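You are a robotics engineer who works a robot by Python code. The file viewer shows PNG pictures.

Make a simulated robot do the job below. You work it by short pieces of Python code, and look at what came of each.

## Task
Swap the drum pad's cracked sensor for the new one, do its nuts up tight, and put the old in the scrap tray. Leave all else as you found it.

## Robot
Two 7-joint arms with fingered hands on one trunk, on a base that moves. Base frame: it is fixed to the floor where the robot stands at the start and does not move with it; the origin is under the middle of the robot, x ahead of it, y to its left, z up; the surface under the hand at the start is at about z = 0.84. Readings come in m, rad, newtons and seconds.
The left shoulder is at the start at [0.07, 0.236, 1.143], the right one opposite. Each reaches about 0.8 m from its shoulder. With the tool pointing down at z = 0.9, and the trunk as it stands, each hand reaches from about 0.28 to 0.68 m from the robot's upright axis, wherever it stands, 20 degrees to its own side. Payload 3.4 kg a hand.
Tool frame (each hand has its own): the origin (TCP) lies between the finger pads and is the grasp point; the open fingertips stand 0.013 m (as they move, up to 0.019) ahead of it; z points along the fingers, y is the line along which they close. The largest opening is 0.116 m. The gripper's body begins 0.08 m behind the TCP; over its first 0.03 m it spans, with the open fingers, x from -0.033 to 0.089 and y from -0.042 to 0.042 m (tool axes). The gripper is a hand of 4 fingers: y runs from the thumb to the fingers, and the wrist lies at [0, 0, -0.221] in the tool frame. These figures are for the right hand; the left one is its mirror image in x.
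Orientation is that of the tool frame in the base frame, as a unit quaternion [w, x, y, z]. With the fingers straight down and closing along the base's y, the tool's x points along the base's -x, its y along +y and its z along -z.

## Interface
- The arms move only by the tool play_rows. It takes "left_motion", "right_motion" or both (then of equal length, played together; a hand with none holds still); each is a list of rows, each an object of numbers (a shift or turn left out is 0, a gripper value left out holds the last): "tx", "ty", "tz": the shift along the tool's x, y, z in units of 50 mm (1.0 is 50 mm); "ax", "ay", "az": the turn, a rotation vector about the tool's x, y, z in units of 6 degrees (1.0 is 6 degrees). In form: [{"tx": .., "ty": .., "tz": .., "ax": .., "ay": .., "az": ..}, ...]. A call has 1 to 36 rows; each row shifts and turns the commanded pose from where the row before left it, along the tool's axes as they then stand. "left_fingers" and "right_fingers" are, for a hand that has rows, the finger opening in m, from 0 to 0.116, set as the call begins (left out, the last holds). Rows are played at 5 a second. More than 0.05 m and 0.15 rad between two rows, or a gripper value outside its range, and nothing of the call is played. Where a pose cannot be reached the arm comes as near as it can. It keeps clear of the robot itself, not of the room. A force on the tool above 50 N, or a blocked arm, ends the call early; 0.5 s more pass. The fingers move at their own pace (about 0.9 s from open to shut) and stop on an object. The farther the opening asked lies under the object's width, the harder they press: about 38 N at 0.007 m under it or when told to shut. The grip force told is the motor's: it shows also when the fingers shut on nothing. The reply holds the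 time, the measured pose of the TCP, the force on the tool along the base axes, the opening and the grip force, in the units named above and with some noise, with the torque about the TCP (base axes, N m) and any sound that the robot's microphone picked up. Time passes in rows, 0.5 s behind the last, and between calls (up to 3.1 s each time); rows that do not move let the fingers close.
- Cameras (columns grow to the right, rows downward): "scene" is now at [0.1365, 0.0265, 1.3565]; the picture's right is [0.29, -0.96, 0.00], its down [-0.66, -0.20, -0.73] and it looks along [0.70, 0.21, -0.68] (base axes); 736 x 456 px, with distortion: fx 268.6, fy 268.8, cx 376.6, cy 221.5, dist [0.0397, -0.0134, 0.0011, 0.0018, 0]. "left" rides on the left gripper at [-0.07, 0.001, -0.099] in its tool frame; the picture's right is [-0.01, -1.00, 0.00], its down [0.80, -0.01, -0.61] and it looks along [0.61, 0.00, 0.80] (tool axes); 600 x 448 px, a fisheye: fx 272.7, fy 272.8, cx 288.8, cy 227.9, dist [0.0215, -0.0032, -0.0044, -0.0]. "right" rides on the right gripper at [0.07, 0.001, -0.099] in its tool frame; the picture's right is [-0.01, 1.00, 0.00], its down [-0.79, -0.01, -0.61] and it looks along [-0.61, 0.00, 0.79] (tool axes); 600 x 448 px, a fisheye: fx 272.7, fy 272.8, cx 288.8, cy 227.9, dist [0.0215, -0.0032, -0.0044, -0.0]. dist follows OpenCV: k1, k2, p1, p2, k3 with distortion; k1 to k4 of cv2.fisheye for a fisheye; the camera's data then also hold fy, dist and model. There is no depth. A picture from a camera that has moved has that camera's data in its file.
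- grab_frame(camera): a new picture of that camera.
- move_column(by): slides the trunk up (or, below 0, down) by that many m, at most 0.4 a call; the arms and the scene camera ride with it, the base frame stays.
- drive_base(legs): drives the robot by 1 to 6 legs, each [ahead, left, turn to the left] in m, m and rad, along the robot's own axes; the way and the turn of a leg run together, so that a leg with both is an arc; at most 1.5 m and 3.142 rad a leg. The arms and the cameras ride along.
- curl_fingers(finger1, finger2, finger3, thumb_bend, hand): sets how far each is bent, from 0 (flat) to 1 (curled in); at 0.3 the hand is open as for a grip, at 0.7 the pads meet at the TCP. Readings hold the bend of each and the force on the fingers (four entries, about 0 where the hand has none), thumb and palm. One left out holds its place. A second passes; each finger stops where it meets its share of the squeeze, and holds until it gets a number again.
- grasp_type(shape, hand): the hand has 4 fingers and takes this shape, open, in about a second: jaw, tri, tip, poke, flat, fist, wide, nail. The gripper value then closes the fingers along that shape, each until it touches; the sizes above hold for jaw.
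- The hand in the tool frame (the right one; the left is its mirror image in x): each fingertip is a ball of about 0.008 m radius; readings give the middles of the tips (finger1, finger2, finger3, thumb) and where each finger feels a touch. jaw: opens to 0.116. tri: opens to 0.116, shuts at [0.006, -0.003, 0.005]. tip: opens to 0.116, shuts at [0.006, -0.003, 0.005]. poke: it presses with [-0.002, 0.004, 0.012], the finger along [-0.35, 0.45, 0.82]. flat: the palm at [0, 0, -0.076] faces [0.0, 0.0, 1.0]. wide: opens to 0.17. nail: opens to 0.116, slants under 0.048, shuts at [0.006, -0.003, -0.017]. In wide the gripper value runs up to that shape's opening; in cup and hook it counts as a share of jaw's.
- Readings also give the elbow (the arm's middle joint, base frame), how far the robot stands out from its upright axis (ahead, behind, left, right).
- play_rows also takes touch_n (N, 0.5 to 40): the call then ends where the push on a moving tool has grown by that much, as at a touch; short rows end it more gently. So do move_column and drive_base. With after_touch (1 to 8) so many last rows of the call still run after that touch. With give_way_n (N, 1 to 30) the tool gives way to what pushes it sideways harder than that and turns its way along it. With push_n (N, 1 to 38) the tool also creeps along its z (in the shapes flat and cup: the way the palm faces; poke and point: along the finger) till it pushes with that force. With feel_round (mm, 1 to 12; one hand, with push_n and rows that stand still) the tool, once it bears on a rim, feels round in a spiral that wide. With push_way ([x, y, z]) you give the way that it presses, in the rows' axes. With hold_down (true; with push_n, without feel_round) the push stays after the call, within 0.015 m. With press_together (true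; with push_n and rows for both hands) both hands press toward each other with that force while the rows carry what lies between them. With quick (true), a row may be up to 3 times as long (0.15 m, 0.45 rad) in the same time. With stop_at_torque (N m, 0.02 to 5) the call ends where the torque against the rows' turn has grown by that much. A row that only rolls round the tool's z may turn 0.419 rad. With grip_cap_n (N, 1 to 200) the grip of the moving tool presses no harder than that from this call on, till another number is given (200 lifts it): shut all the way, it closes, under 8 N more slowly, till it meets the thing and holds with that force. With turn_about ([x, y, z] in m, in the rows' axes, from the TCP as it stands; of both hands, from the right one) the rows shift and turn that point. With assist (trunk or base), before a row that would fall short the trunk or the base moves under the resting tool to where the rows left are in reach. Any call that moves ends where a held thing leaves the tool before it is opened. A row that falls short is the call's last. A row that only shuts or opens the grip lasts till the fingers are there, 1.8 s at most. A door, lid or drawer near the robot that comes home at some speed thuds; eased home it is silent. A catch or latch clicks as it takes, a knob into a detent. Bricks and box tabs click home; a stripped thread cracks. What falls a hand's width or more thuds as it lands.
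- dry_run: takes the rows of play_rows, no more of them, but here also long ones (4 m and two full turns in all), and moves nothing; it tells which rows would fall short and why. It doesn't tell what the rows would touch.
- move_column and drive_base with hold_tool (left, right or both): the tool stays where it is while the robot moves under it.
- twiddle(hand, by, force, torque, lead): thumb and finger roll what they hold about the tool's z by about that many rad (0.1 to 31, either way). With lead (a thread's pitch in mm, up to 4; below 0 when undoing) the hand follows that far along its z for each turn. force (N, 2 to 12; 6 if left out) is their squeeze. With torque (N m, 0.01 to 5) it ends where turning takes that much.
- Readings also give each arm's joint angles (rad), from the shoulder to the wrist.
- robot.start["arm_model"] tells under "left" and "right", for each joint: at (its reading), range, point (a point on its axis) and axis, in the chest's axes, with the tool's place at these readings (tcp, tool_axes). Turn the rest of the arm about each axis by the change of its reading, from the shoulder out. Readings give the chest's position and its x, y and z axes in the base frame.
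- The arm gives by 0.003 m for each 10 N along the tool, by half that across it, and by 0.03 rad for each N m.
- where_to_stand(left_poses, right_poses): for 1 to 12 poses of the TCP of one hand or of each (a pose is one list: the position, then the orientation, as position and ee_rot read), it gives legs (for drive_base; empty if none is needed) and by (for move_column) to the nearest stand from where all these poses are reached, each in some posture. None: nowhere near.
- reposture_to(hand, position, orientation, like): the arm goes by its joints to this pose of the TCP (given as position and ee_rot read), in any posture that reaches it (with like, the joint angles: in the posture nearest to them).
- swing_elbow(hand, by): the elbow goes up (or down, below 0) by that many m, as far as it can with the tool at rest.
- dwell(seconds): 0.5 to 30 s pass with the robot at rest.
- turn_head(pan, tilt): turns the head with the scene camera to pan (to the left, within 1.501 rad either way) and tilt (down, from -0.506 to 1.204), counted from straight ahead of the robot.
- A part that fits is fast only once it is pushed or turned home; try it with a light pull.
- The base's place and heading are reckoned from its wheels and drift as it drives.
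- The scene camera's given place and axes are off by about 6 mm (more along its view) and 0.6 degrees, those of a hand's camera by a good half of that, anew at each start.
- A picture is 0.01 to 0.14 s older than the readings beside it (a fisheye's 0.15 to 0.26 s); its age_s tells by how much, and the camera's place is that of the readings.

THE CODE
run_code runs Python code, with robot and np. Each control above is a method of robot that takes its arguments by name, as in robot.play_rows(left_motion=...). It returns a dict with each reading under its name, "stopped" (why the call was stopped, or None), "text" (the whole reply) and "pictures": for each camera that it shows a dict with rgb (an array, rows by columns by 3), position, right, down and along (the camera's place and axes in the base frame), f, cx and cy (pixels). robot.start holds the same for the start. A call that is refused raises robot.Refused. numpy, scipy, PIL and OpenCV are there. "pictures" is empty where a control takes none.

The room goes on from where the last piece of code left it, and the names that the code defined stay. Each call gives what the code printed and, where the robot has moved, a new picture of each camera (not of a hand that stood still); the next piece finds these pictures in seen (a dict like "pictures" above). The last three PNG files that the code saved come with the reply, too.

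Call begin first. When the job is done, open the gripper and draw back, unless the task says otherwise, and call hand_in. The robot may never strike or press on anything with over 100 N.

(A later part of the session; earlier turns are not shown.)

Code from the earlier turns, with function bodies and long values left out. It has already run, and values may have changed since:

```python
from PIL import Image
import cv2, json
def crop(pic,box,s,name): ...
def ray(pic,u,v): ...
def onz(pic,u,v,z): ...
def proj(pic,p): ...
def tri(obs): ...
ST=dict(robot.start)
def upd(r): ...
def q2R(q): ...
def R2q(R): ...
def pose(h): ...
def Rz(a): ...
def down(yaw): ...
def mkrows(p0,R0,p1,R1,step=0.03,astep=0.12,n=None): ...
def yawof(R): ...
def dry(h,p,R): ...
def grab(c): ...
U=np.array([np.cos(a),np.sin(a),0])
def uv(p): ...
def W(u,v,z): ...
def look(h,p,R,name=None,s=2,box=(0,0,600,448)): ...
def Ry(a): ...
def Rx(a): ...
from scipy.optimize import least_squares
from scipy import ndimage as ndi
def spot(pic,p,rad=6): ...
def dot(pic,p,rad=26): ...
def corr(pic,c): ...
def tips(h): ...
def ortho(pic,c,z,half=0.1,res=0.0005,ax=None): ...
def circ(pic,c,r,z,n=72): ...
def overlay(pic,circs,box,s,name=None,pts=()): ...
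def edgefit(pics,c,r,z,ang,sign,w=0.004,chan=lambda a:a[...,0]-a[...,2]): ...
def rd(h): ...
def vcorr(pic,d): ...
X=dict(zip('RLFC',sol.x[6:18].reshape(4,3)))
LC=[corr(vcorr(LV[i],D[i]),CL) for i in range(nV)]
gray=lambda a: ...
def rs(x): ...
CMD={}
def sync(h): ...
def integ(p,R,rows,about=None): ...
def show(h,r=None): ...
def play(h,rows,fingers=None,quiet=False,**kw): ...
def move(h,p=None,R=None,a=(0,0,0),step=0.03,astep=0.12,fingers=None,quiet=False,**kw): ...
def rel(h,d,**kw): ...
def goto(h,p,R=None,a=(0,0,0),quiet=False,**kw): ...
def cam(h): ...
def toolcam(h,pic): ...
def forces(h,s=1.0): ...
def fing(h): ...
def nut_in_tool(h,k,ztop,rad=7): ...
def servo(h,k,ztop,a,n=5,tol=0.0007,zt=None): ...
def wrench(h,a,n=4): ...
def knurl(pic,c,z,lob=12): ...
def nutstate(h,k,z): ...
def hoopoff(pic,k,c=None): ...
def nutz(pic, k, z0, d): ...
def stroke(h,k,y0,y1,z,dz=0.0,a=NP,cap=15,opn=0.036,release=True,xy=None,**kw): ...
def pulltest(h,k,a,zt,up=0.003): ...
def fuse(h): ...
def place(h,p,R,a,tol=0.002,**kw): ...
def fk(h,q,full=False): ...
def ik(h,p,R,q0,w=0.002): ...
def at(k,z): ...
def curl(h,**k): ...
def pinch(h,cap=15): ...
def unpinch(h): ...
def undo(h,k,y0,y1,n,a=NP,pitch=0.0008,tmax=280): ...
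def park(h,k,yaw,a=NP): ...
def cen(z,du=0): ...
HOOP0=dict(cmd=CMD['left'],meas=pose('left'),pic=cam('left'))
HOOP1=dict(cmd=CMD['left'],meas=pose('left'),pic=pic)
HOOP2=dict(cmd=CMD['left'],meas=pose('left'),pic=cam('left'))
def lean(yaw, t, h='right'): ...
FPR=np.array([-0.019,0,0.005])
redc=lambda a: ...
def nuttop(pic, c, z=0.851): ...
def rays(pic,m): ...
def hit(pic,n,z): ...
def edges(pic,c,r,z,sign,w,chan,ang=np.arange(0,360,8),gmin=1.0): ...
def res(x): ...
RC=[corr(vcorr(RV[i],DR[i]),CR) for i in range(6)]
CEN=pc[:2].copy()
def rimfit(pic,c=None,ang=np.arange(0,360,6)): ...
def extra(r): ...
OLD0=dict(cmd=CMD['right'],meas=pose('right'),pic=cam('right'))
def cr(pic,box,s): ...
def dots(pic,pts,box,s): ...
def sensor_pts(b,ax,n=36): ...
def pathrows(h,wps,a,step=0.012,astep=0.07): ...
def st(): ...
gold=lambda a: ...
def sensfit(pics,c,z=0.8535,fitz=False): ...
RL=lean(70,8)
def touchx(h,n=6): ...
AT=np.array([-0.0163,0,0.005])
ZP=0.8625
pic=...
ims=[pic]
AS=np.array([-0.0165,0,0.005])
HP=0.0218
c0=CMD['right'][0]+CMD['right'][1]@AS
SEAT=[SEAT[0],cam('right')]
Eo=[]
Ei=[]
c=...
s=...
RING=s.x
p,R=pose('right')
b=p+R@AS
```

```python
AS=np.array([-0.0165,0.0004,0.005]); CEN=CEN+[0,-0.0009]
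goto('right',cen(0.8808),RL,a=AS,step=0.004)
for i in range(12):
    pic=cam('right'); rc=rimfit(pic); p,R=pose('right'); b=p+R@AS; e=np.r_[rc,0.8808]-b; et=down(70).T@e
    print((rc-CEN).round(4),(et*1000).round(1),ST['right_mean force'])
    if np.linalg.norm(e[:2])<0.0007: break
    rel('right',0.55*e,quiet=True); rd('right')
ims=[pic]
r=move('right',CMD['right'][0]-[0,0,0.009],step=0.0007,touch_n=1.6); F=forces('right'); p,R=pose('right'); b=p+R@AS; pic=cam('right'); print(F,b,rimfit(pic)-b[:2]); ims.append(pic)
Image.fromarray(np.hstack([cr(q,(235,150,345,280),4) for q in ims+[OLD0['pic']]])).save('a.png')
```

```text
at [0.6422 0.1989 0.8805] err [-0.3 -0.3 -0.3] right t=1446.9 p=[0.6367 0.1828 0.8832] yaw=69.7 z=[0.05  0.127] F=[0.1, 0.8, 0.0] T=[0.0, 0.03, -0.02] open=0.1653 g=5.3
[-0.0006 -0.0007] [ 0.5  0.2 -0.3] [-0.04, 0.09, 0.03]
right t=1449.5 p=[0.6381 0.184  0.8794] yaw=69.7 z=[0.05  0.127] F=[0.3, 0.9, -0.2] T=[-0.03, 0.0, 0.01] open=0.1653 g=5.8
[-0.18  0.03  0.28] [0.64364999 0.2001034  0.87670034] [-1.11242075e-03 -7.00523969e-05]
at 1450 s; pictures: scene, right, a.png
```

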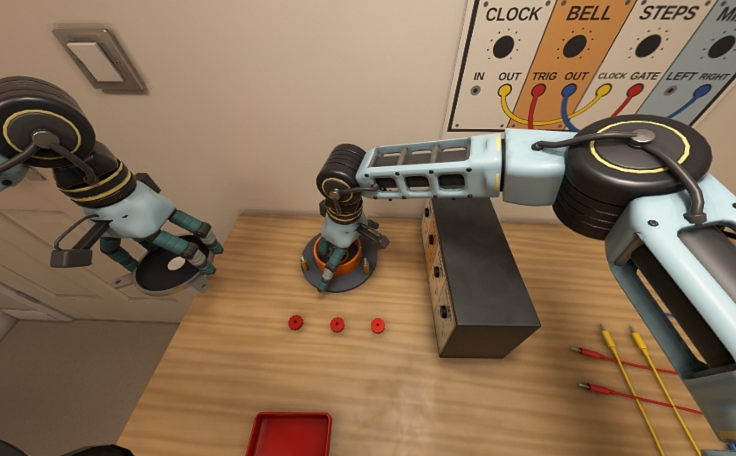

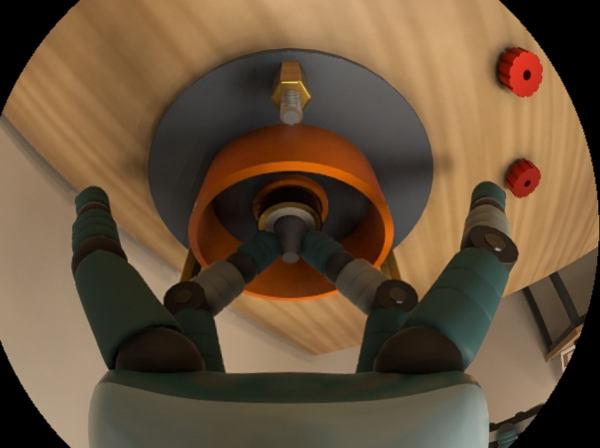

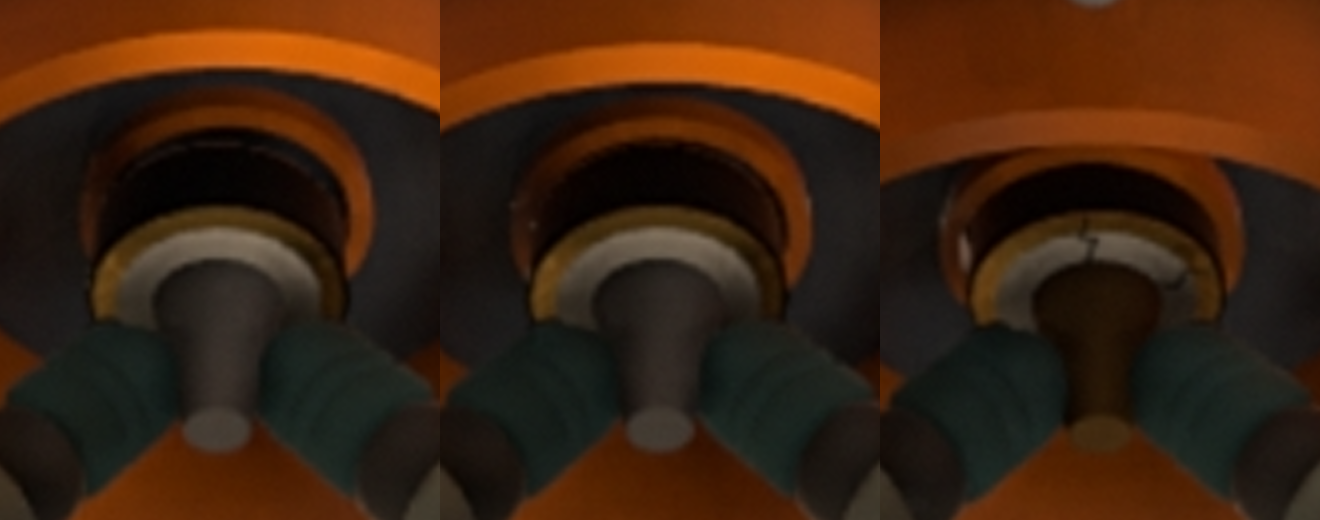

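```python
ims=[]
for i in range(8):
    pic=cam('right'); p,R=pose('right'); b=p+R@AS; e=rimfit(pic)-b[:2]; F=forces('right',0.6); print(b.round(4),(e*1000).round(1),F,ST['right_finger forces']); ims.append(pic)
    if F[2]>1.0 and b[2]<0.8752: break
    if b[2]<0.872: break
    rel('right',np.r_[0.5*e,-0.001 if F[2]<1.0 else 0.0002],quiet=True); rd('right')
Image.fromarray(np.hstack([cr(q,(235,150,345,280),3) for q in ims[-4:]])).save('a.png')
```

```text
[0.6436 0.2001 0.8767] [-1.1 -0.1] [-0.1   0.21  0.1 ] [0.0, 5.0, 5.4, 0.0, 0.0, 0.1]
[0.6435 0.1997 0.877 ] [-0.7 -0.7] [-0.6  -0.46  2.71] [0.0, 6.1, 5.8, 0.0, 0.0, 0.0]
[0.6416 0.1996 0.8764] [ 0.8 -0.5] [ 0.37 -0.91  1.69] [0.0, 5.3, 6.3, 0.0, 0.0, 0.0]
[0.6417 0.198  0.8768] [0.5 1.9] [-1.15  0.52  1.49] [0.0, 6.1, 5.6, 0.0, 0.1, 0.0]
[0.6426 0.1996 0.8761] [-0.7  1.1] [-0.89 -0.06  2.2 ] [0.0, 6.2, 5.6, 0.1, 0.1, 0.0]
[0.6431 0.2011 0.8762] [-1.1 -0.4] [-0.21 -1.41  1.84] [0.1, 5.3, 6.3, 0.0, 0.0, 0.1]
[0.6411 0.2002 0.8758] [ 0.7 -2.1] [-0.35 -0.16 -0.37] [0.0, 5.1, 5.3, 0.0, 0.0, 0.1]
[0.6421 0.1979 0.8761] [0.  1.2] [-0.12 -0.01 -0.47] [0.1, 5.2, 5.2, 0.0, 0.1, 0.1]
at 1467 s; pictures: scene, a.png
```

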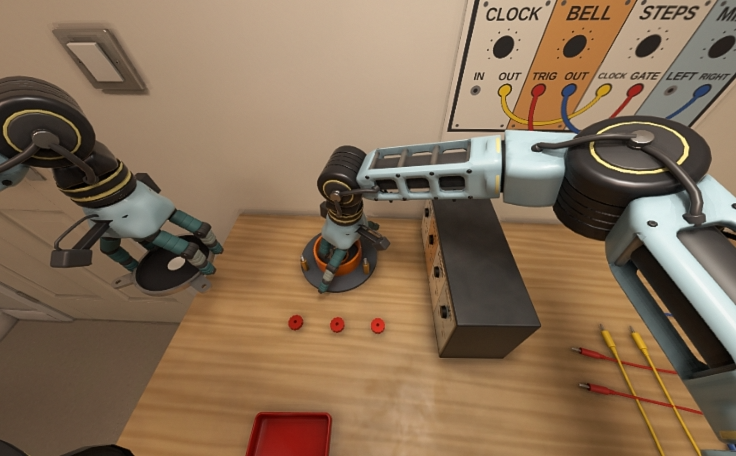

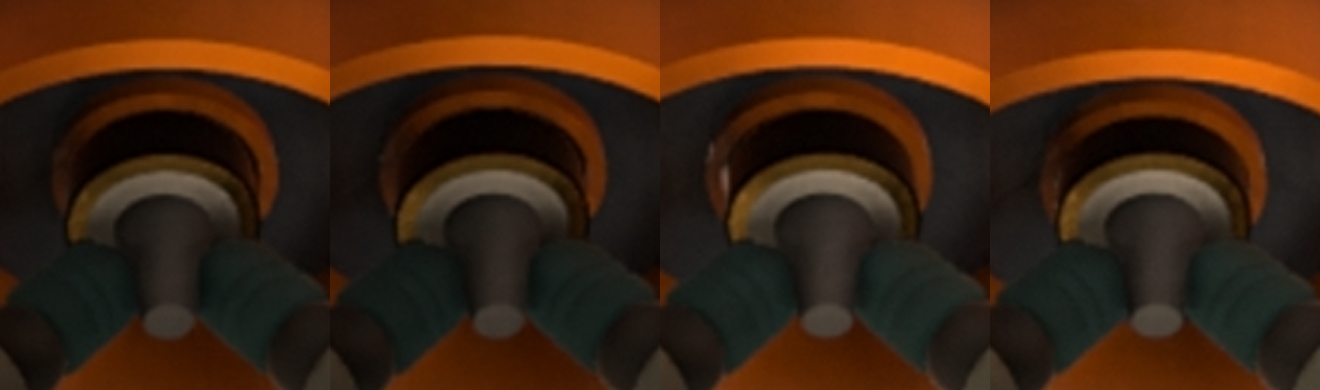

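```python
ims=[]
for i in range(7):
    pic=cam('right'); p,R=pose('right'); b=p+R@AS; e=rimfit(pic)-b[:2]; F=forces('right',0.6); print(b.round(4),(e*1000).round(1),F,ST['right_finger forces']); ims.append(pic)
    if F[2]>1.5 or b[2]<0.869: break
    rel('right',[0,0,-0.001],quiet=True); rd('right')
Image.fromarray(np.hstack([cr(q,(235,150,345,280),3) for q in ims[-3:]+[OLD0['pic']]])).save('a.png')
```

```text
[0.6415 0.1992 0.8737] [0.5 0. ] [0.09 0.07 0.26] [0.0, 5.1, 5.2, 0.0, 0.1, 0.0]
[0.6422 0.1985 0.8726] [0.2 0.8] [0.12 0.72 0.48] [0.0, 5.3, 5.4, 0.1, 0.0, 0.1]
[0.6432 0.2004 0.8732] [-1.8 -0.2] [-0.02 -0.24  0.04] [0.0, 5.1, 5.1, 0.0, 0.1, 0.0]
[0.6433 0.2004 0.8728] [-2.  -0.2] [0.17 0.26 1.46] [0.0, 5.5, 5.4, 0.0, 0.1, 0.0]
[0.6442 0.1998 0.8723] [-1.1  0.4] [ 0.59 -1.1   3.33] [0.0, 6.0, 6.7, 0.0, 0.0, 0.0]
at 1475 s; pictures: scene, a.png
```

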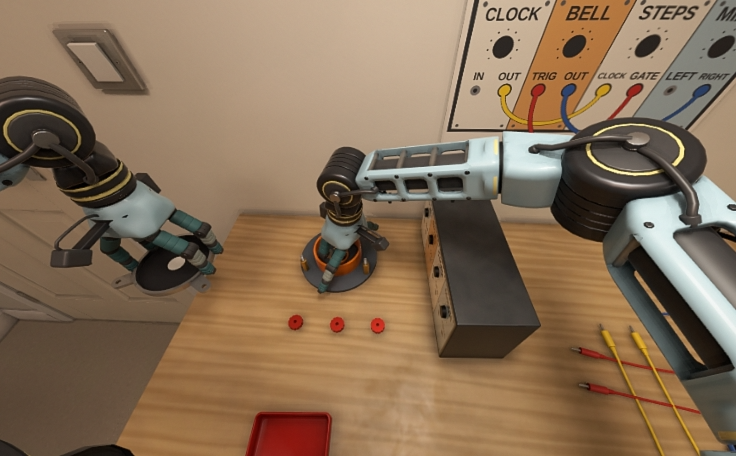

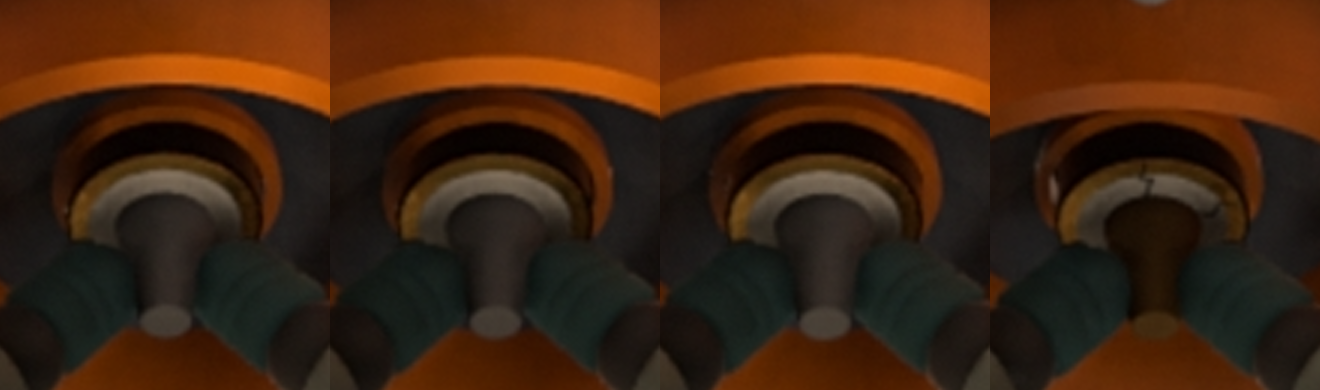

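```python
curl('right',finger2=0.6,finger3=0.6); rd('right'); print(ST['right_finger forces'])
rel('right',[0,0,0.02],step=0.004,quiet=True); rel('right',[0,0,0.05],step=0.015,quiet=True)
goto('right',W(0.67,0.08,0.945),down(20)); A=cam('right')
goto('right',W(0.61,0.07,0.95),down(20)); B=cam('right')
def cc(q,s=5):
    c=proj(q,np.r_[rimfit(q),0.865])[0]; return overlay(q,[],np.r_[c-45,c+45].round(),s)
Image.fromarray(np.vstack([np.hstack([cc(RC[5]),cc(A)]),np.hstack([cc(RC[4]),cc(B)])])).save('a.png')
for q in (RC[5],A,RC[4],B): print((sensfit([q],rimfit(q),z=0.8645)[:2]-rimfit(q)).round(4))
```

```text
[0.1, 0.1, 0.0, 0.1, 0.0, 0.0]
at [0.6445 0.2009 0.9457] err [ 0.6 -1.   0.7] right t=1484.8 p=[0.6445 0.2009 0.9457] yaw=20.0 z=[0.002 0.   ] F=[0.2, 0.0, -0.4] T=[0.0, 0.01, 0.01] open=0.1653 g=0.0
at [0.5883 0.1798 0.9493] err [ 1.6 -1.2 -0.7] right t=1488.0 p=[0.5883 0.1798 0.9493] yaw=19.9 z=[-0.002 -0.   ] F=[0.1, -0.2, 0.5] T=[-0.02, 0.0, -0.03] open=0.1653 g=0.0
[-0.0006 -0.0001]
[-0.0003  0.0001]
[-0.0009 -0.0004]
[-0.0005 -0.0001]
at 1488 s; pictures: scene, right, a.png
```

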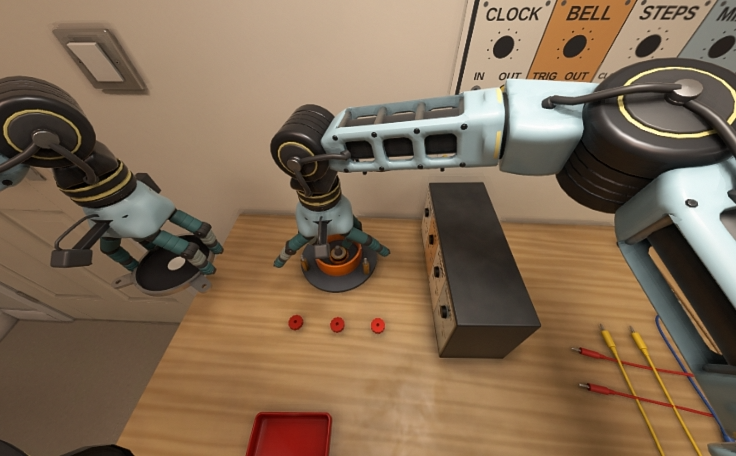

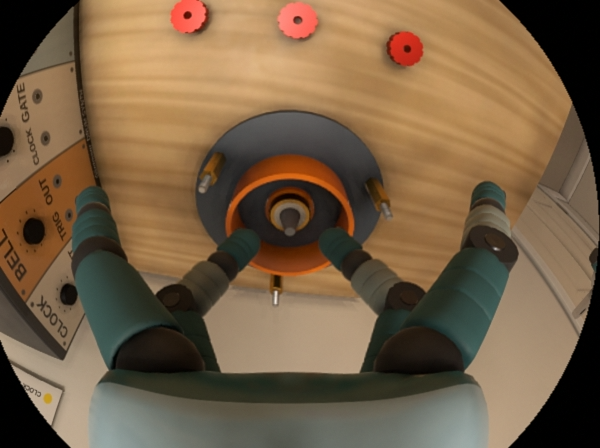

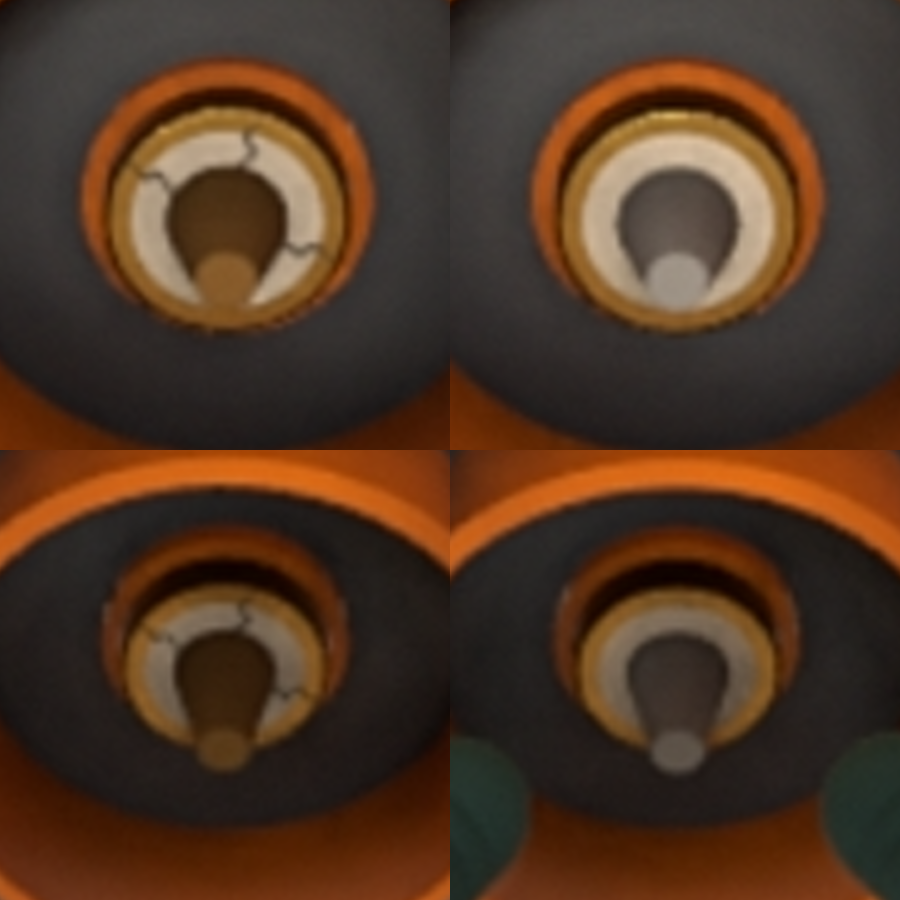

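```python
goto('right',W(0.60,0.03,1.06),down(40),quiet=True); upd(robot.grasp_type(shape='jaw',hand='right'))
goto('right',W(0.58,-0.33,1.07),down(20),quiet=True)
rd('left'); sync('left'); print(ST['left_finger forces'],ST['left_opening'])
p2,R2=HOOP2['meas']; p1,R1=HOOP1['meas']; p0,R0=HOOP0['meas']; print(p0,p1,p2,yawof(R0),yawof(R1),yawof(R2))
goto('left',p2+[0,0,0.05],down(yawof(R0)),step=0.015)
goto('left',p2,down(yawof(R0)),step=0.01); A=cam('left'); print(ST['left_joint angles'])
Image.fromarray(np.hstack([HOOP2['pic']['rgb'],A['rgb']])).save('a.png')
Image.fromarray(np.vstack([cr(q,(110,70,470,170),3.3) for q in (HOOP2['pic'],A)]+[cr(q,(110,240,470,330),3.3) for q in (HOOP2['pic'],A)])).save('b.png')
```

```text
[19.3, 12.5, 11.9, 0.0, 19.6, 0.1] 0.0955
[0.6504 0.2    0.8942] [0.649  0.2001 0.9153] [0.6482 0.2006 0.935 ] -170.24398308982887 -170.12983170429737 -170.12991518454223
at [0.6475 0.2033 0.9855] err [-0.7  2.7  0.5] left t=1503.7 p=[0.6475 0.2033 0.9855] yaw=-170.1 z=[ 0.    -0.002] F=[0.4, -0.4, -0.6] T=[-0.01, -0.04, 0.01] open=0.0954 g=16.4
at [0.646  0.204  0.9347] err [-2.2  3.4 -0.3] left t=1507.5 p=[0.646  0.204  0.9347] yaw=-170.2 z=[-0.002 -0.   ] F=[-0.3, 0.1, -1.0] T=[0.01, -0.01, -0.03] open=0.0954 g=15.4
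[1.988, 0.545, -2.044, 1.749, -1.253, 1.278, 2.627]
at 1507 s; pictures: scene, right, left, a.png, b.png
```

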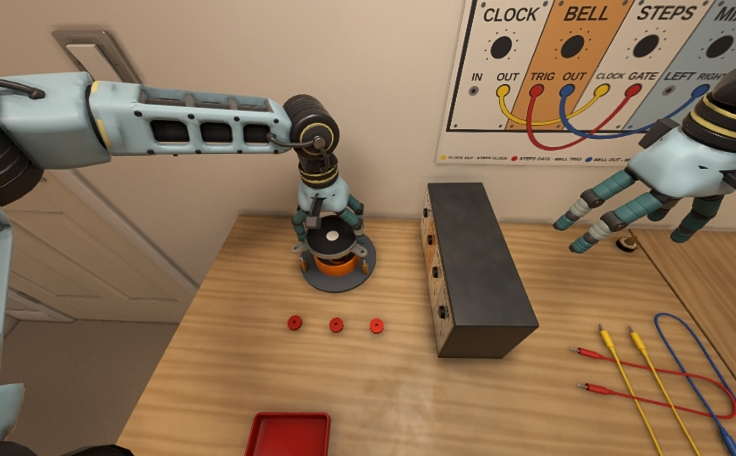

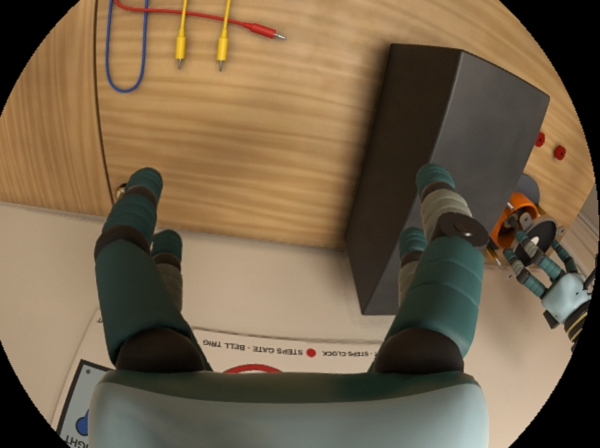

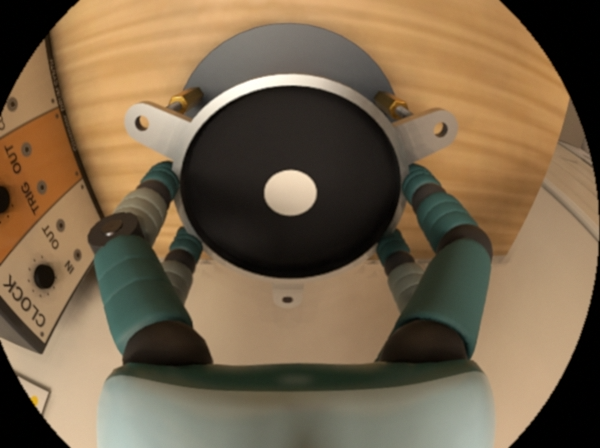

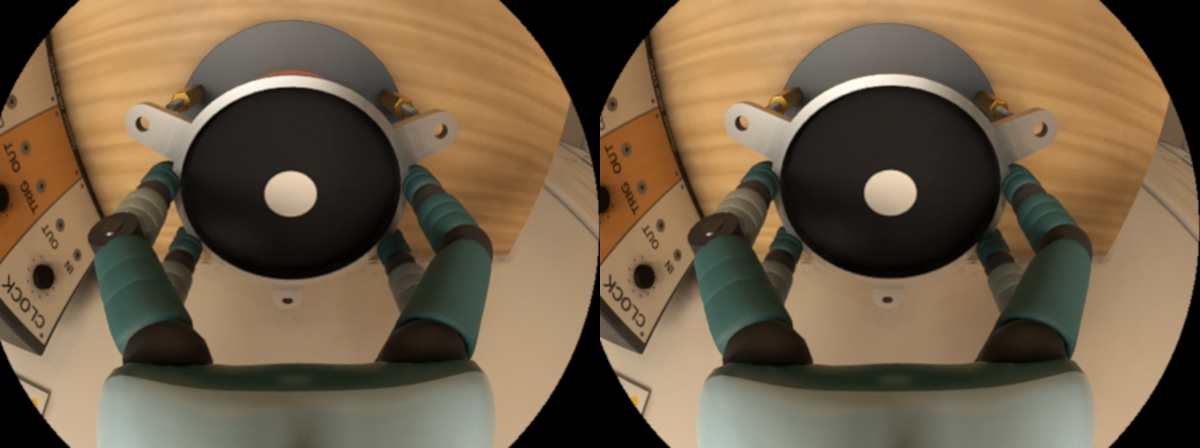

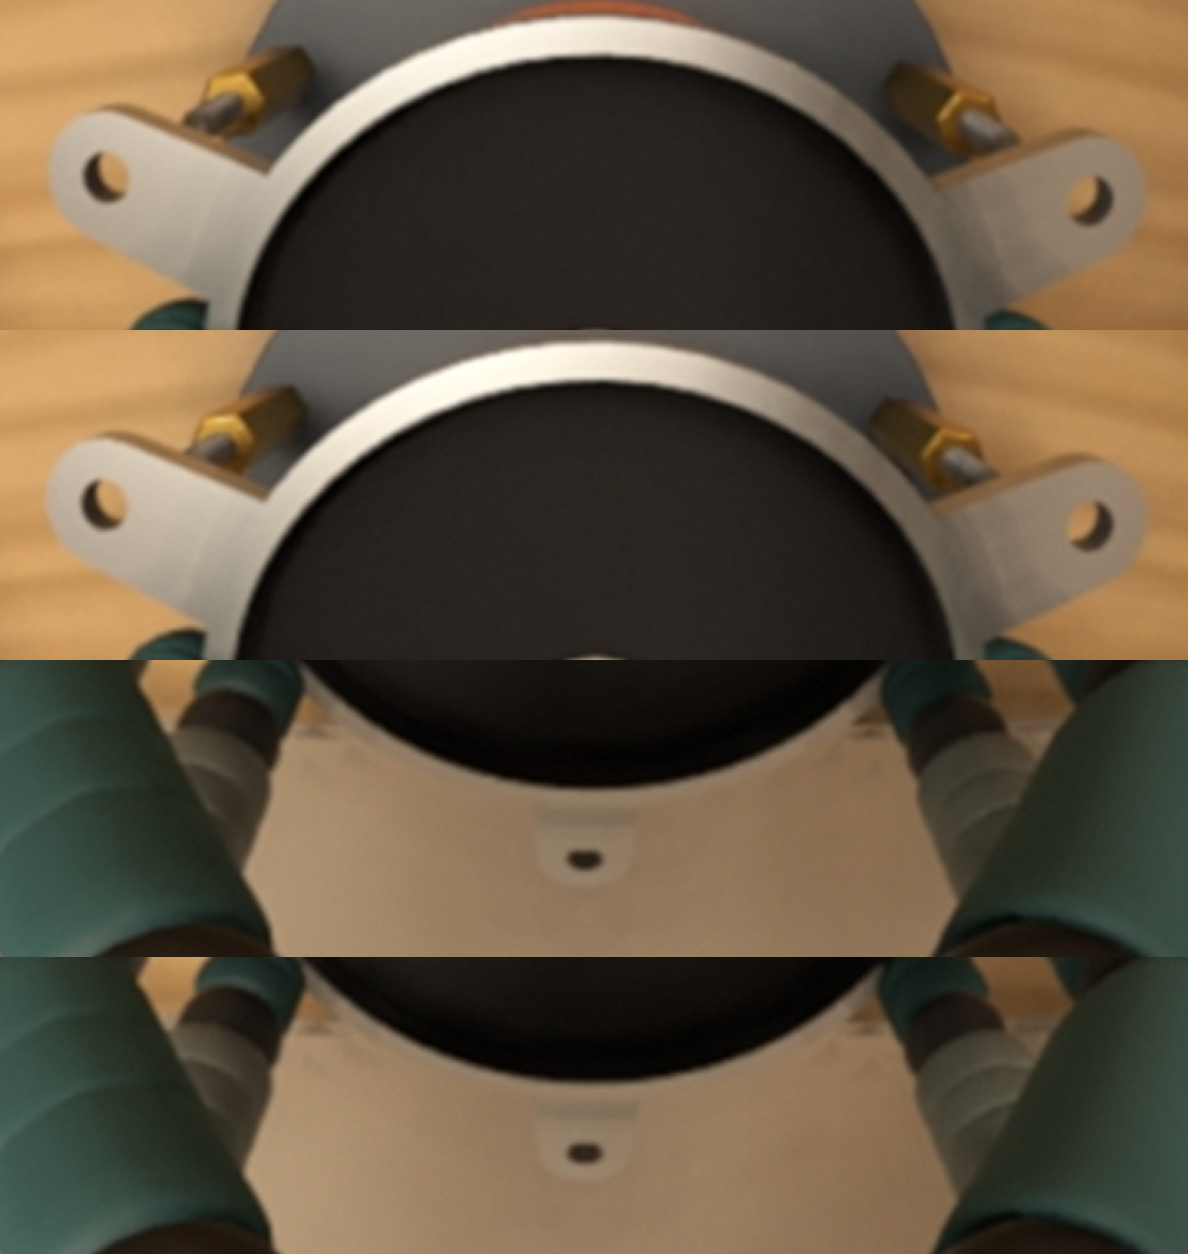

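```python
# plate circle from the earlier left views
Es=[(q,rays(q,edges(q,X['C'],0.085,0.848,1,0.004,gold,np.arange(0,360,6),1.5))) for q in (LC[1],LC[3],LC[6],LC[12],LC[13])]
Es=[(q,n) for q,n in Es if len(n)]
s=least_squares(lambda x:np.concatenate([np.linalg.norm(hit(q,n,x[3])[:,:2]-x[:2],axis=1)-x[2] for q,n in Es]),[*X['C'][:2],0.085,0.848],loss='cauchy',f_scale=0.0003,x_scale=0.001); print('plate',s.x.round(4)); PR,PZ=s.x[2:]
def platefit(q,c):
    c=np.array(c[:2])
    for w in (0.006,0.002):
        n=rays(q,edges(q,c,PR,PZ,1,w,gold,190+np.arange(-48,49,3),1.5)); a=hit(q,n,PZ)[:,:2]
        c=least_squares(lambda x:np.linalg.norm(a-x,axis=1)-PR,c,loss='cauchy',f_scale=0.0002,x_scale=0.001).x
    return c
def hoopfit(q,c,z):
    x=np.r_[c[:2],z]
    for w in (0.004,0.002):
        n=rays(q,edges(q,x[:2],0.0498,x[2],1,w,gray,np.r_[190+np.arange(-70,71,5),10+np.arange(-45,46,5)],1.5))
        x=least_squares(lambda x:np.linalg.norm(hit(q,n,x[2])[:,:2]-x[:2],axis=1)-0.0498,x,loss='cauchy',f_scale=0.0002,x_scale=0.001).x
    return x
def hoopstate(q,pz):
    p,R=pz; h=hoopfit(q,p+R@np.array([-0.007,0,0]),p[2]); pl=platefit(q,h); return h,pl
for nm,H in (('0',HOOP0),('1',HOOP1),('2',HOOP2),('now',dict(pic=A,meas=pose('left')))):
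    h,pl=hoopstate(H['pic'],H['meas']); p,R=H['meas']; print(nm,h.round(4),pl.round(4),'hoop-plate',((h[:2]-pl)*1000).round(2),'in tool',(R.T@(h-p)*1000).round(1))
def grainyaw(qa,qb):
    ims=[];c=np.r_[CEN,0]-0.04*U
    for q in (qa,qb):
        g=ortho(q,c,0.841,0.18,0.0008).astype(np.float32).mean(2); ims.append(ndi.gaussian_filter(g,1)-ndi.gaussian_filter(g,8))
    n=ims[0].shape[0]; gg=-(np.arange(n)-n/2+0.5)*0.0008; uu,vv=np.meshgrid(gg-0.04,gg,indexing='ij')
    mask=((np.hypot(uu,vv)>0.075)&(uu<-0.06)&(uu>-0.10)&(np.abs(vv)<0.17)).astype(np.uint8)
    M=np.eye(2,3,dtype=np.float32); cc_,M=cv2.findTransformECC(ims[0],ims[1],M,cv2.MOTION_EUCLIDEAN,(3,100,1e-6),mask,1)
    return round(cc_,3),np.degrees(np.arctan2(M[1,0],M[0,0]))
for H in (HOOP0,HOOP1,HOOP2): print(grainyaw(H['pic'],A))
for q,pts in ((HOOP2['pic'],[(232,102),(967,122)]),(A,[(221,443-330),(951,456-330)])):
    w=[onz(q,110+u/3.3,70+v/3.3,0.889) for u,v in pts]; d=w[1]-w[0]; print(np.array(w).round(4).tolist(),np.linalg.norm(d),np.degrees(np.arctan2(d[1],d[0])))
for q,pts,z in ((HOOP2['pic'],[(106,176),(1090,200)],0.9343),(A,[(104,504-330),(1089,526-330)],0.933)):
    w=[onz(q,110+u/3.3,70+v/3.3,z) for u,v in pts]; d=w[1]-w[0]; print('holes',np.linalg.norm(d),np.degrees(np.arctan2(d[1],d[0])))
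```

```text
plate [0.6425 0.198  0.0842 0.8509]
0 [0.6423 0.1985 0.8946] [0.6425 0.1994] hoop-plate [-0.24 -0.91] in tool [-8.2  0.1 -0.4]
1 [0.6419 0.1982 0.9143] [0.6426 0.1999] hoop-plate [-0.7 -1.7] in tool [-7.3  0.6  1. ]
2 [0.6421 0.1997 0.9346] [0.6429 0.2006] hoop-plate [-0.79 -0.93] in tool [-6.2 -0.2  0.5]
now [0.6394 0.2    0.937 ] [0.6431 0.199 ] hoop-plate [-3.72  1.03] in tool [-7.2  2.8 -2.3]
Traceback (most recent call last):
  File "code80", line 30, in <module>
    for H in (HOOP0,HOOP1,HOOP2): print(grainyaw(H['pic'],A))
                                        ~~~~~~~~^^^^^^^^^^^^
  File "code80", line 28, in grainyaw
    M=np.eye(2,3,dtype=np.float32); cc_,M=cv2.findTransformECC(ims[0],ims[1],M,cv2.MOTION_EUCLIDEAN,(3,100,1e-6),mask,1)
                                          ~~~~~~~~~~~~~~~~~~~~^^^^^^^^^^^^^^^^^^^^^^^^^^^^^^^^^^^^^^^^^^^^^^^^^^^^^^^^^^
cv2.error: OpenCV(4.12.0) /io/opencv/modules/video/src/ecc.cpp:589: error: (-7:Iterations do not converge) The algorithm stopped before its convergence. The correlation is going to be minimized. Images may be uncorrelated or non-overlapped in function 'findTransformECC'
at 1507 s; pictures: none, as the robot has not moved
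```

```python
for q,pts in ((HOOP2['pic'],[(232,102),(967,122)]),(A,[(221,443-330),(951,456-330)])):
    w=[onz(q,110+u/3.3,70+v/3.3,0.889) for u,v in pts]; d=w[1]-w[0]; print(np.array(w).round(4).tolist(),np.linalg.norm(d),np.degrees(np.arctan2(d[1],d[0])))
for q,pts,z in ((HOOP2['pic'],[(106,176),(1090,200)],0.9346),(A,[(104,504-330),(1089,526-330)],0.937)):
    w=[onz(q,110+u/3.3,70+v/3.3,z) for u,v in pts]; d=w[1]-w[0]; print('holes',np.linalg.norm(d),np.degrees(np.arctan2(d[1],d[0])))
def hs():
    q=cam('left'); h,pl=hoopstate(q,pose('left')); return q,h,pl
for i in range(8):
    q,h,pl=hs(); e=pl-h[:2]; print(h.round(4),(e*1000).round(2))
    if np.linalg.norm(e)<0.0007: break
    rel('left',np.r_[0.7*e,0],quiet=True); rd('left')
overlay(q,[],np.array([150,75,230,135]),7,'a.png'); overlay(q,[],np.array([360,75,440,135]),7,'b.png');
Image.fromarray(np.vstack([np.hstack([cr(z,(150,75,230,135),7),cr(z,(360,75,440,135),7)]) for z in (HOOP2['pic'],q)])).save('c.png')
```

```text
[[0.6143, 0.1332, 0.889], [0.5953, 0.2554, 0.889]] 0.12366445811745176 98.82580722843761
[[0.6149, 0.1308, 0.889], [0.5952, 0.2543, 0.889]] 0.1250509152242607 99.09418551047423
holes 0.12294356702556933 98.92921297696766
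holes 0.12282718204296018 99.01158329286989
[0.6394 0.2    0.937 ] [ 3.72 -1.04]
[0.641  0.1989 0.9376] [1.14 0.12]
[0.6436 0.2002 0.937 ] [-0.68 -0.47]
[0.642  0.2001 0.9359] [ 0.34 -0.3 ]
at 1512 s; pictures: scene, left, a.png, b.png, c.png
```

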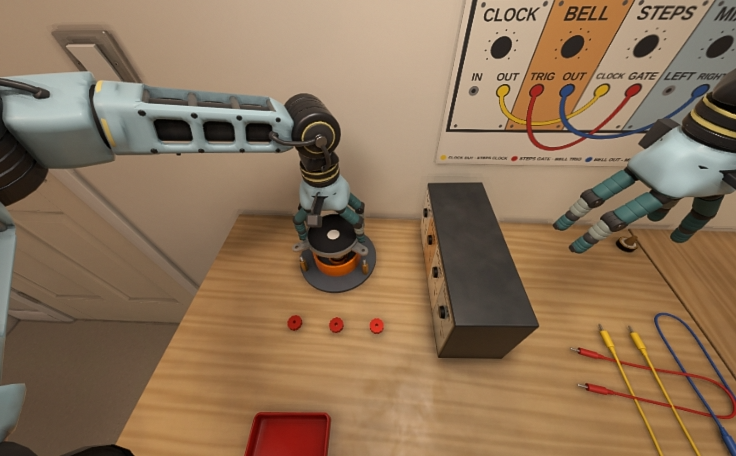

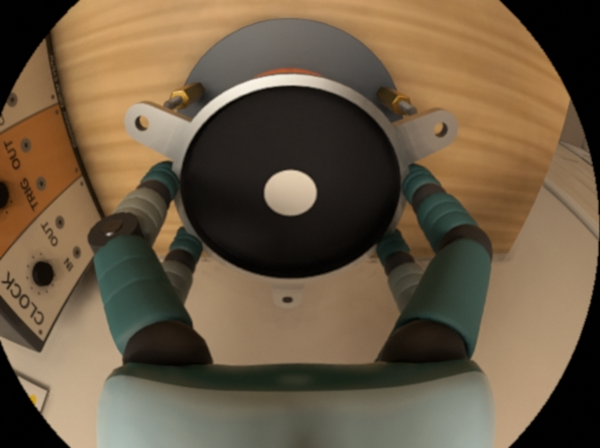

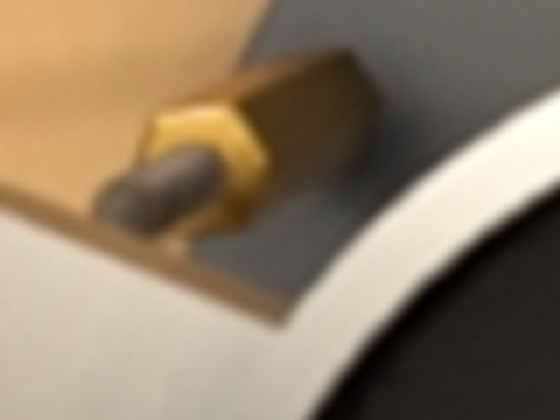

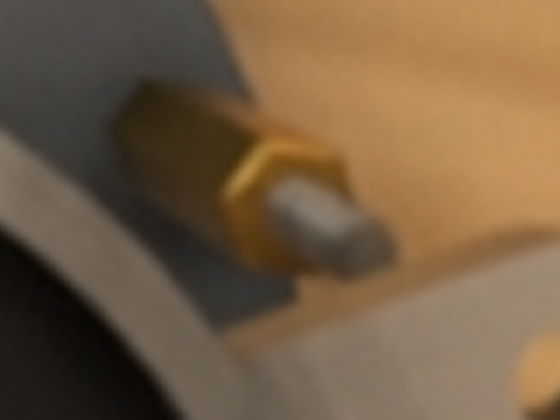

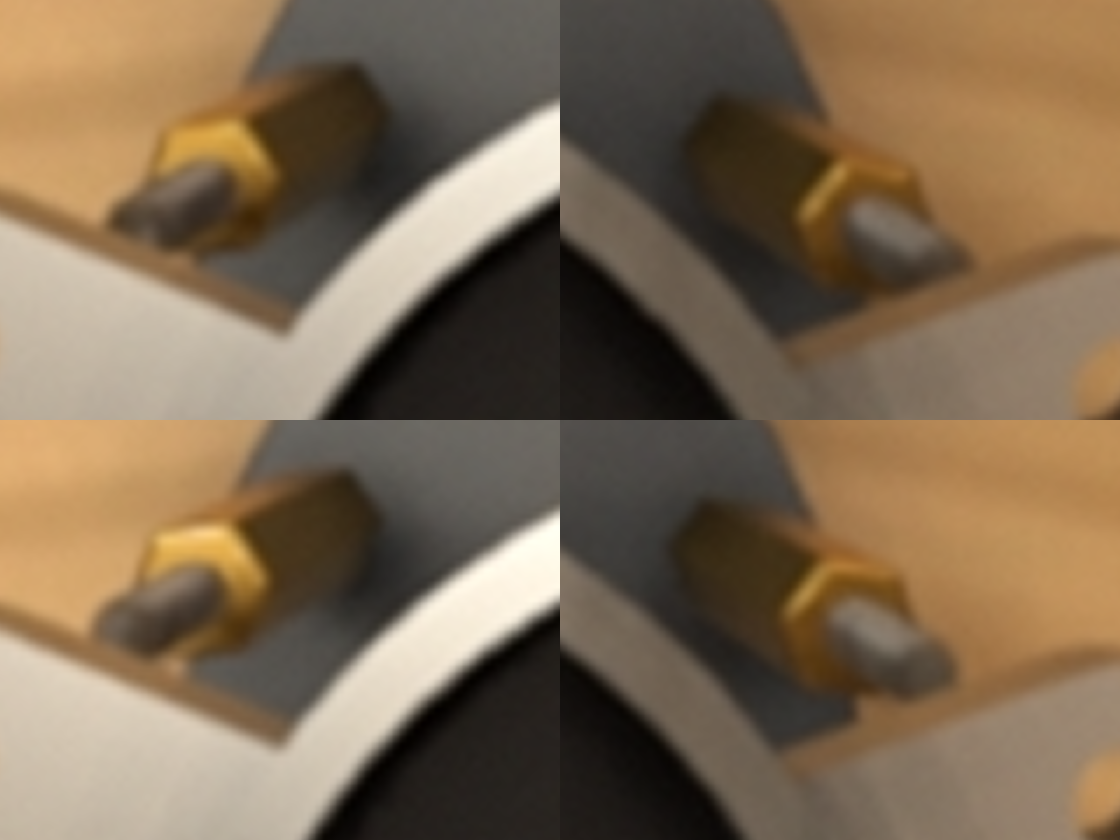

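```python
move('left',CMD['left'][0],Rz(0.15)@CMD['left'][1],quiet=True)
q,h,pl=hs(); rel('left',[0,0,0.9155-h[2]],step=0.004,quiet=True); rd('left')
for i in range(10):
    q,h,pl=hs(); e=pl-h[:2]+[0,-0.0002]; print(h.round(4),(e*1000).round(2),ST['left_mean force'])
    if np.linalg.norm(e)<0.0006: break
    rel('left',np.r_[0.6*e,0],quiet=True); rd('left')
ims=[q]
for i in range(8):
    rel('left',[0,0,-0.0015],quiet=True); F=forces('left',0.6); q,h,pl=hs(); e=pl-h[:2]; print(h.round(4),(e*1000).round(2),F,ST['left_torque'])
    if F[2]>2.0: break
ims.append(q)
Image.fromarray(np.vstack([np.hstack([cr(z,(115,90,195,150),5),cr(z,(390,90,470,150),5),cr(z,(250,265,330,325),5)]) for z in ims])).save('a.png')
```

```text
[0.6422 0.2    0.9129] [0.8  0.22] [0.37, 0.09, -0.37]
[0.6422 0.2002 0.9131] [ 0.75 -0.01] [-0.19, -0.26, -0.72]
[0.6441 0.1999 0.9138] [-0.42 -0.37] [-0.24, -0.06, -0.74]
[0.643  0.1999 0.9114] [-0.24 -0.45] [ 0.43  0.08 -0.85] [-0.01, -0.01, -0.02]
[0.6445 0.1991 0.9102] [-1.14  0.11] [-0.62  0.35 -0.28] [0.0, 0.03, -0.01]
[0.6432 0.1996 0.9089] [-0.59 -0.03] [-0.67 -0.12 -0.58] [0.0, 0.02, -0.03]
[0.6433 0.1982 0.9084] [-0.57  0.46] [-0.95  0.43 -0.45] [-0.02, 0.0, -0.03]
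[0.6434 0.1994 0.9072] [-0.56  0.26] [-0.16 -0.14 -0.61] [0.0, 0.02, 0.01]
[0.6431 0.1995 0.9054] [-0.55  0.01] [ 0.01 -0.23 -0.59] [-0.03, -0.01, -0.05]
[0.6434 0.1985 0.9024] [-0.22 -0.01] [ 0.1   0.02 -0.89] [0.0, 0.0, 0.01]
[0.6421 0.1999 0.9009] [0.11 0.45] [-0.06 -0.07 -0.78] [0.01, -0.02, 0.02]
at 1530 s; pictures: scene, left, a.png
```

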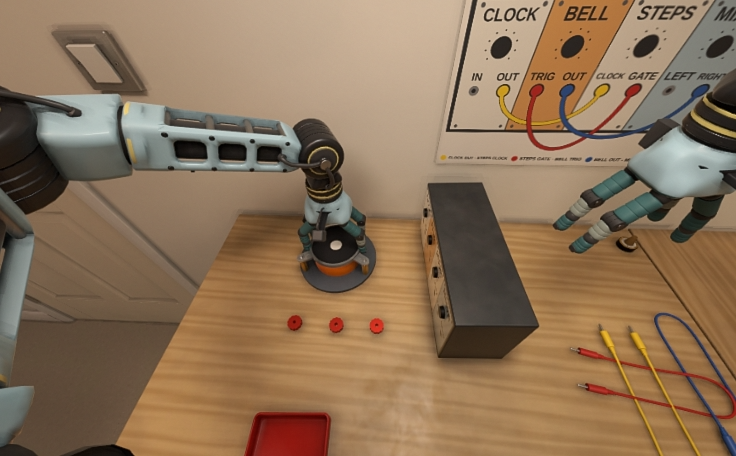

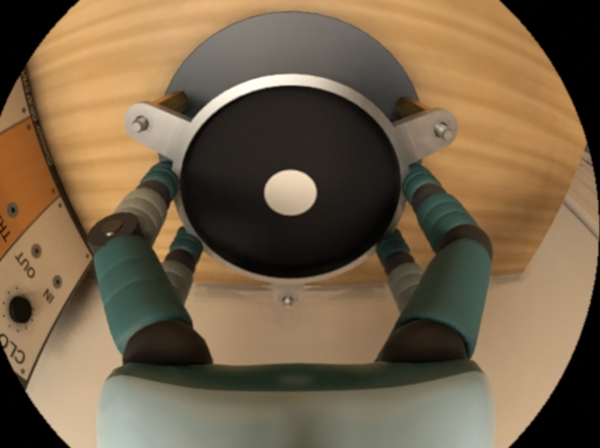

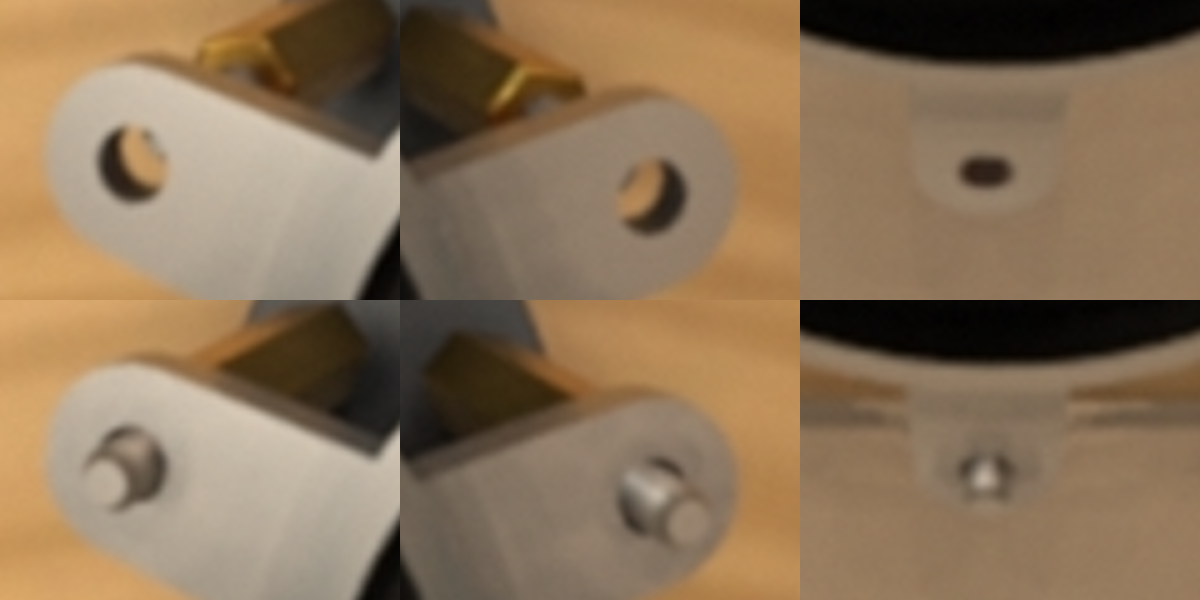

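```python
for i in range(10):
    rel('left',[0,0,-0.0012],quiet=True); F=forces('left',0.6); q,h,pl=hs(); e=pl-h[:2]; print(h.round(4),(e*1000).round(2),F)
    if F[2]>2.0: break
play('left',[{}]*6,fingers=0.116); rd('left'); print(ST['left_finger forces']); q=cam('left')
rel('left',[0,0,0.025],step=0.004,quiet=True); rel('left',[0,0,0.04],quiet=True); rd('left')
crop(q,(100,40,500,360),3,'a.png')
```

```text
[0.642  0.1996 0.8997] [0.34 0.16] [ 0.18  0.27 -0.63]
[0.6434 0.1997 0.8984] [ 0.24 -0.17] [-0.07 -0.26 -0.46]
[0.6422 0.1997 0.897 ] [ 0.99 -0.12] [ 0.86 -0.05 -0.48]
[0.643  0.1996 0.8952] [ 0.32 -0.59] [-0.06 -0.25 -0.65]
[0.6438 0.2009 0.8953] [ 0.16 -0.64] [-0.1  -0.58 -0.29]
[0.6436 0.1992 0.894 ] [ 0.12 -0.04] [-0.15  0.85  0.15]
[0.6436 0.1989 0.8941] [0.1  0.22] [-0.12  1.46  3.85]
left t=1542.7 p=[0.6513 0.2003 0.8921] yaw=-170.1 z=[0. 0.] F=[-0.6, -0.6, 0.3] T=[0.01, 0.0, 0.0] open=0.1145 g=0.1
[0.1, 0.1, 0.0, 0.1, 0.0, 0.0]
at 1547 s; pictures: scene, left, a.png
```

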